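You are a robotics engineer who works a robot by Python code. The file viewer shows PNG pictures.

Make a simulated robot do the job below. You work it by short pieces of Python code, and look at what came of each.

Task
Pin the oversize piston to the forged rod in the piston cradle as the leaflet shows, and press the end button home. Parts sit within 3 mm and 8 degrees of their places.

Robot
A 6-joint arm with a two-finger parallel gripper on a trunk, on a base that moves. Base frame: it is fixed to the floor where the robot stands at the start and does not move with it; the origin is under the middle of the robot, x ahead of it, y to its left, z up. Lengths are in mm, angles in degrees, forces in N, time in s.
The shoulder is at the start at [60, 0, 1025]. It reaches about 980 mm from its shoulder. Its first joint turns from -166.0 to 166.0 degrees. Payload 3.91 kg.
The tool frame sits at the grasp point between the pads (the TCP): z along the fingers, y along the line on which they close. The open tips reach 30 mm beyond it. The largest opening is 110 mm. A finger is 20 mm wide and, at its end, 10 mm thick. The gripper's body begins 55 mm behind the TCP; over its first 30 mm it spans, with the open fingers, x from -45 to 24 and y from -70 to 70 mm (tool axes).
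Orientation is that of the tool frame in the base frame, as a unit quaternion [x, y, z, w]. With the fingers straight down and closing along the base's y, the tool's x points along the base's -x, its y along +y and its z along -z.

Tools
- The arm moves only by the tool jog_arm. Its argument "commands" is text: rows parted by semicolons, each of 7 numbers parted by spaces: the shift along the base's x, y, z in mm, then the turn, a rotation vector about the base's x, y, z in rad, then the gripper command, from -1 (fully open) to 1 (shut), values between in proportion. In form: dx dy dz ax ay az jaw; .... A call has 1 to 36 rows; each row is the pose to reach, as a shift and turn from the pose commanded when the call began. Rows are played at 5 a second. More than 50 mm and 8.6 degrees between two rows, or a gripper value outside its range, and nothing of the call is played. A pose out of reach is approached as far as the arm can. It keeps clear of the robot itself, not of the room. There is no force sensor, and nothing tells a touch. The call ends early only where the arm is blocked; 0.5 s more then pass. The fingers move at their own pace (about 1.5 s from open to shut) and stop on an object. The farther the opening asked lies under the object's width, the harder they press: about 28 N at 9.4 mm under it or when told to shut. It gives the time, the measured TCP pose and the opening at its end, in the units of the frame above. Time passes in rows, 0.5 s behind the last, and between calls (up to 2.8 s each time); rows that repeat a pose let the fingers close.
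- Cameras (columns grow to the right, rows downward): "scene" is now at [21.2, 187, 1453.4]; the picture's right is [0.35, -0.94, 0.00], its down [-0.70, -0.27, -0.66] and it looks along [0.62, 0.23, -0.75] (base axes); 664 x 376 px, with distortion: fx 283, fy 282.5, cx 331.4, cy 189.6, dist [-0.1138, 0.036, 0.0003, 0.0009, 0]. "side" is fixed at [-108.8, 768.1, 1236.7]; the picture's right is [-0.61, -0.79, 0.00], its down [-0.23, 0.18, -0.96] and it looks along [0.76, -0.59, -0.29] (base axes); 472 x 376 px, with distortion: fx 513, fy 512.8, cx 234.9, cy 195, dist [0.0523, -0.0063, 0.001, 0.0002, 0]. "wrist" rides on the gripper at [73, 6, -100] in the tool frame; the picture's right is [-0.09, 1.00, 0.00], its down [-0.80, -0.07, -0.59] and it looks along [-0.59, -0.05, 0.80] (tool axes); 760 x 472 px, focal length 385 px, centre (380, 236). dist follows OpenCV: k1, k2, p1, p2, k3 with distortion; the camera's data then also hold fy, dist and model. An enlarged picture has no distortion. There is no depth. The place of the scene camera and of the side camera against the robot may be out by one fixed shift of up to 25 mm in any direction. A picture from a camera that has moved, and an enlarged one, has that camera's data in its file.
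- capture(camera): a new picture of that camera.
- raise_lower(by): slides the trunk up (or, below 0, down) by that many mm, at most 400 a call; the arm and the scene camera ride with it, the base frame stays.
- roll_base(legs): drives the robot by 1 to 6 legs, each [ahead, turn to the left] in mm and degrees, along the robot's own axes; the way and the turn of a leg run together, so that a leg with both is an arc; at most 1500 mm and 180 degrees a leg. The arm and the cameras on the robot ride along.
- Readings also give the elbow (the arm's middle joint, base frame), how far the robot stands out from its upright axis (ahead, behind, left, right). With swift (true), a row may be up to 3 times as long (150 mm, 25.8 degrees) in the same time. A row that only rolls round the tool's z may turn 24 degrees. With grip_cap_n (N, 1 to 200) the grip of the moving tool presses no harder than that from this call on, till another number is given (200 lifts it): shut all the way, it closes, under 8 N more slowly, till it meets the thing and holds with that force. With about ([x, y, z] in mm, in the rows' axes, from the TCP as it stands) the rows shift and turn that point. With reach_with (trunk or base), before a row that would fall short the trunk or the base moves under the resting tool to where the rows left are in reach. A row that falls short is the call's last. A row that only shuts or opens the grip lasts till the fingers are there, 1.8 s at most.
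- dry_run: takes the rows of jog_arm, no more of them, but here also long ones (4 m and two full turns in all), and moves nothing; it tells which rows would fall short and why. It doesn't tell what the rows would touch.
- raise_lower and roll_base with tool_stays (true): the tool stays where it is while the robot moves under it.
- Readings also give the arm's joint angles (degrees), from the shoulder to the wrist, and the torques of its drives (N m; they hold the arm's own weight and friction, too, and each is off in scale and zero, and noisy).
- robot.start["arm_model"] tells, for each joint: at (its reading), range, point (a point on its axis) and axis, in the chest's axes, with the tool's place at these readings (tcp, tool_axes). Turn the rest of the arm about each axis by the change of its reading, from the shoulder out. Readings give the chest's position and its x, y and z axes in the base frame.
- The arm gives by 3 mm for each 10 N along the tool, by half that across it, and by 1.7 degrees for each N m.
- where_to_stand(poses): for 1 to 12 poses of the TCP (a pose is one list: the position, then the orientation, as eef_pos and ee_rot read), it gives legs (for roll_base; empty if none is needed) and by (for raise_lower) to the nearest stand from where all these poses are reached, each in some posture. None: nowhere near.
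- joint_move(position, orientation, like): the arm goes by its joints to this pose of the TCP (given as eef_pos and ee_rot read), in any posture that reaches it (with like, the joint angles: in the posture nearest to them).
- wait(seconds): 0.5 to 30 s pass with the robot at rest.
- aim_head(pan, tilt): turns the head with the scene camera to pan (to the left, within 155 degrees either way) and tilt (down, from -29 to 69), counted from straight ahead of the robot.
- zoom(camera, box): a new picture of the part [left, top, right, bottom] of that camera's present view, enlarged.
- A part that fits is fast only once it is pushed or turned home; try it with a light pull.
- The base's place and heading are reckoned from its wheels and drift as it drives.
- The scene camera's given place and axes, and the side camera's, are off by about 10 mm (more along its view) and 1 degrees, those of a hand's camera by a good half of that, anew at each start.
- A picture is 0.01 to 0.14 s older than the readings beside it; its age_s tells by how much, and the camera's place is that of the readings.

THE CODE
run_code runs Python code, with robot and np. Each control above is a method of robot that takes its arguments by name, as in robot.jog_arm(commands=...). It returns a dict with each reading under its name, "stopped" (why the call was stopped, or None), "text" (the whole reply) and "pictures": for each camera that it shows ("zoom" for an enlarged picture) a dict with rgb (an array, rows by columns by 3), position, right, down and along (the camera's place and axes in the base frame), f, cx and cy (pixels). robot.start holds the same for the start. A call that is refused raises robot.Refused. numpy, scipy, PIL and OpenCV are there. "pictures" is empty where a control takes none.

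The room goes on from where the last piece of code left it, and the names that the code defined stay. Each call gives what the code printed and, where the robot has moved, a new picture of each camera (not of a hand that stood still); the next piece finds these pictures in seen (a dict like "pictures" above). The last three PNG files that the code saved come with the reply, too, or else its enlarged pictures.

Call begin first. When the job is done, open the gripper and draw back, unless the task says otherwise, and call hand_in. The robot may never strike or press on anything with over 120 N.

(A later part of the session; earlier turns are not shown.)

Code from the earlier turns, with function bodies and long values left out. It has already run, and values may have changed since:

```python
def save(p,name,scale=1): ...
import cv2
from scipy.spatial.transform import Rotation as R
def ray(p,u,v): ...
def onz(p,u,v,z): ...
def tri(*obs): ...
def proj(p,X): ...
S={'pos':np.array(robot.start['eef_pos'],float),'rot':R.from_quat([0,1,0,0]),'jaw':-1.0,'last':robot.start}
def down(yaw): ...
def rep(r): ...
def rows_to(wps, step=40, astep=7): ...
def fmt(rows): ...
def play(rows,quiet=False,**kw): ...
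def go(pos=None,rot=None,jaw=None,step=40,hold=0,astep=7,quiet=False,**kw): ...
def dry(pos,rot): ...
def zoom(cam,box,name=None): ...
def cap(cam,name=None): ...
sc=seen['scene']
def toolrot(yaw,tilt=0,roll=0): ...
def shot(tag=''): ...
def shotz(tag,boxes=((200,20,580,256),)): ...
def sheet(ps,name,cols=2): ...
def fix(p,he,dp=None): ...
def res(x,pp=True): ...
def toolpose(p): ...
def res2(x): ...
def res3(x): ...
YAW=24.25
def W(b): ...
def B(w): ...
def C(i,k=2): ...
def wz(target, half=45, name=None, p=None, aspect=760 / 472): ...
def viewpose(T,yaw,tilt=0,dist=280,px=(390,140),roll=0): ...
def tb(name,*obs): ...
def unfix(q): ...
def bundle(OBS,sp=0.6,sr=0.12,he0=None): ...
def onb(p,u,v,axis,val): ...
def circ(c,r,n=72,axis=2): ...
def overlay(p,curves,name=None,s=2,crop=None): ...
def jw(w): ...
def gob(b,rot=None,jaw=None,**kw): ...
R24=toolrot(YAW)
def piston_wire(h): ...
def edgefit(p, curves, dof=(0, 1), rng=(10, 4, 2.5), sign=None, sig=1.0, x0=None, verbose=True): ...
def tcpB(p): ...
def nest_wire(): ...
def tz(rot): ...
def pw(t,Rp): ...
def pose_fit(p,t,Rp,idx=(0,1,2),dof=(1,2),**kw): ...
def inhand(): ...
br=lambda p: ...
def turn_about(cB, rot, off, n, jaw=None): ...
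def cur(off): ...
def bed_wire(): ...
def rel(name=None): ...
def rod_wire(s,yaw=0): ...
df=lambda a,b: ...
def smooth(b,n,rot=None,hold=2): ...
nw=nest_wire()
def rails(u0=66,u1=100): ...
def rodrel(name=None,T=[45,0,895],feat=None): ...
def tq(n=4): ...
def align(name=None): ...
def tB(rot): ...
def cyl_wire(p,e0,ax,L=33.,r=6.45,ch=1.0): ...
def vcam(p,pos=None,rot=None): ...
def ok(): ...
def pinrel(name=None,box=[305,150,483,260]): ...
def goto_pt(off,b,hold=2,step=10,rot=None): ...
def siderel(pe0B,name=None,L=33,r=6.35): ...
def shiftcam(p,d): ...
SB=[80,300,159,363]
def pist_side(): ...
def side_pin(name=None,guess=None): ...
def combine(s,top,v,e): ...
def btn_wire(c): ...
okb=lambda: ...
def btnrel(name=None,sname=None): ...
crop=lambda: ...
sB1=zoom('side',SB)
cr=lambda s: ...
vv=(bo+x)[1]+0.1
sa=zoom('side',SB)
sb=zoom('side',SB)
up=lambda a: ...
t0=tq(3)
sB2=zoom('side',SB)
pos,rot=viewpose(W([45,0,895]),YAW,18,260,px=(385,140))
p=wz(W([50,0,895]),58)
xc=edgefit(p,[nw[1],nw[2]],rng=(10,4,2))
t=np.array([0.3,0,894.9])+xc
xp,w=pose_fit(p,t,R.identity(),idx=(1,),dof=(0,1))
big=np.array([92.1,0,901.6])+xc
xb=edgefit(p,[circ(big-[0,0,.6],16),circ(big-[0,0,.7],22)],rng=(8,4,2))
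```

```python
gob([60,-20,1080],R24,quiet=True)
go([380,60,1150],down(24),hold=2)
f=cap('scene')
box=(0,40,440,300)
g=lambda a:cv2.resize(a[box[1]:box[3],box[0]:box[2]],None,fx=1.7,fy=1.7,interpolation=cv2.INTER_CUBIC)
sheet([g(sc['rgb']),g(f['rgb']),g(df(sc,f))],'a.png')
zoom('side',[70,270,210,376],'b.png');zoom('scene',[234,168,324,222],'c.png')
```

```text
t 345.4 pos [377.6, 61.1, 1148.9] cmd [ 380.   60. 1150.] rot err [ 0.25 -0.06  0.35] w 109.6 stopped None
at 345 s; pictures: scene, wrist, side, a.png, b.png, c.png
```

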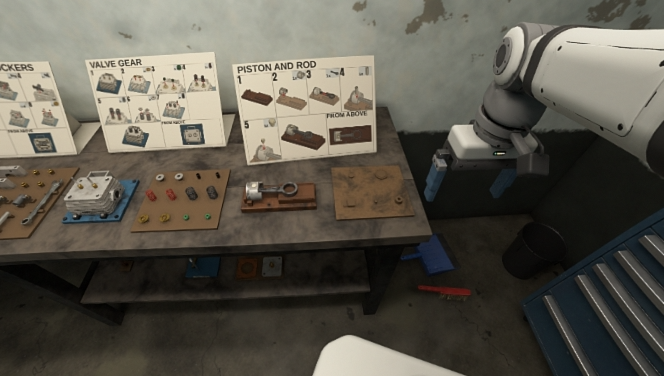

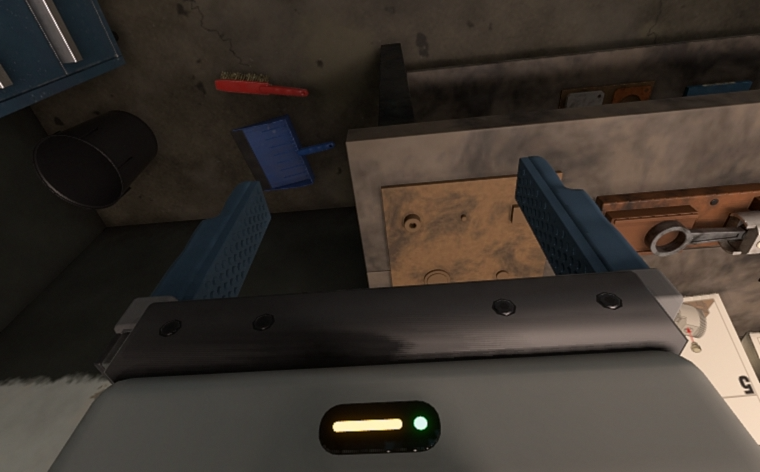

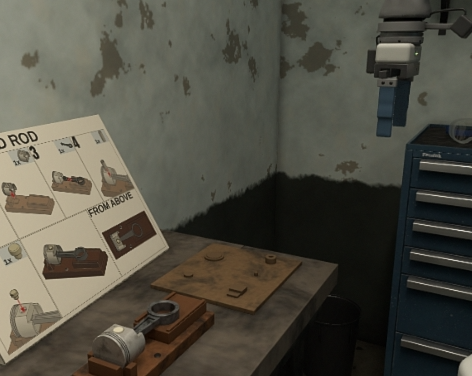

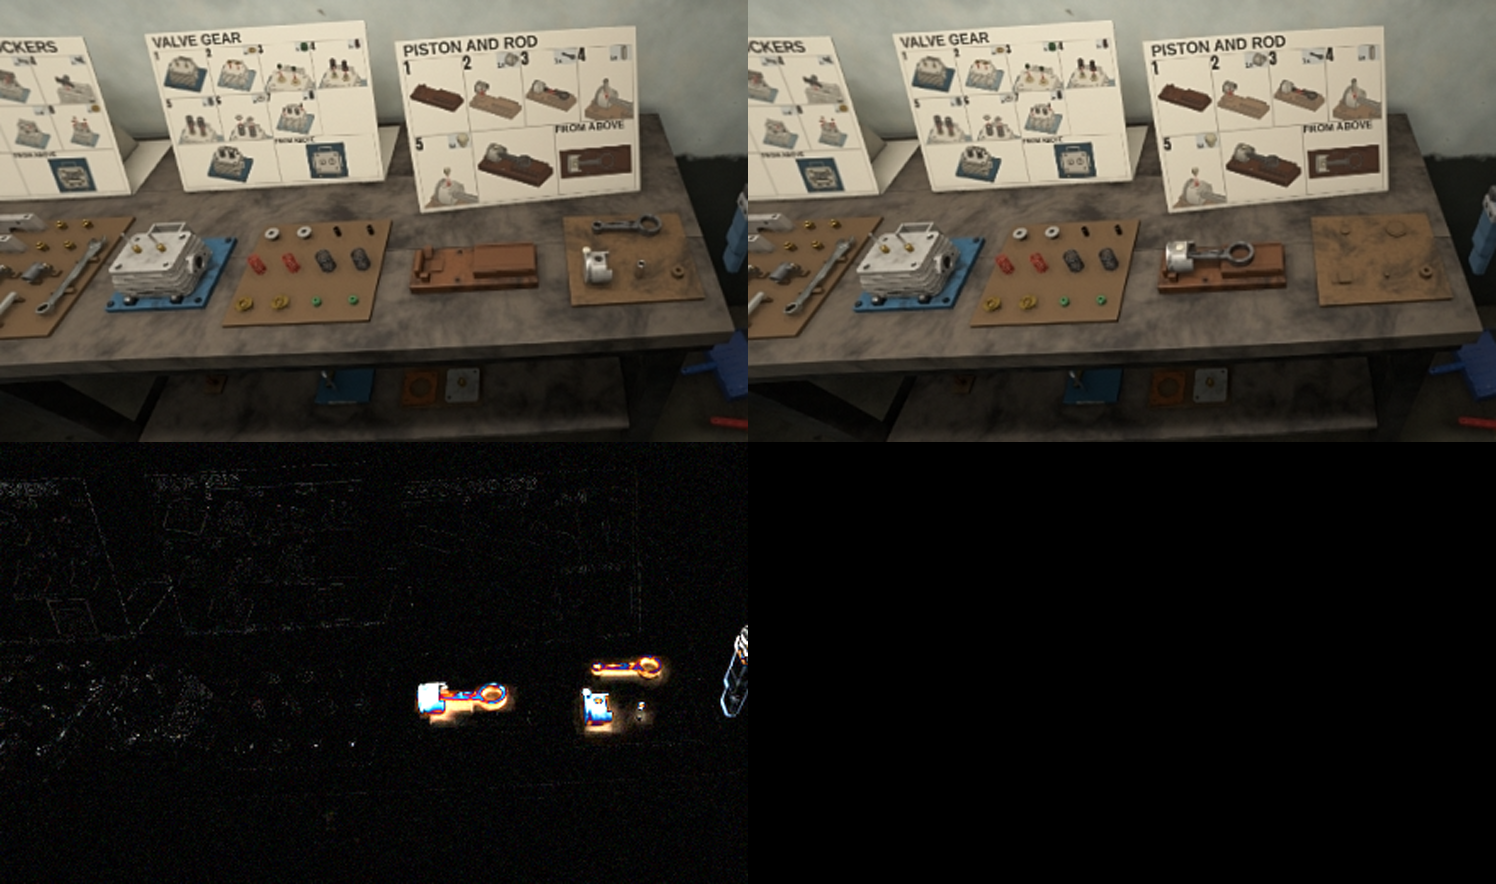

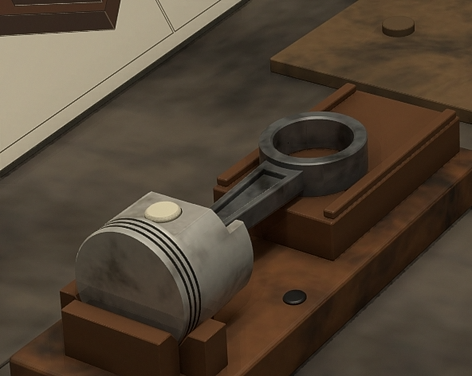

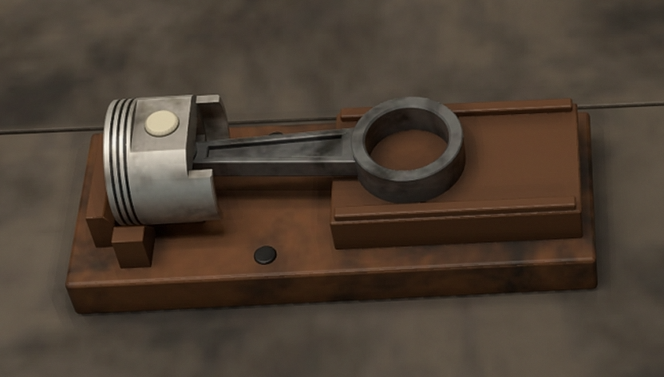

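Request:
hand_in()

```text
Handed in.
```

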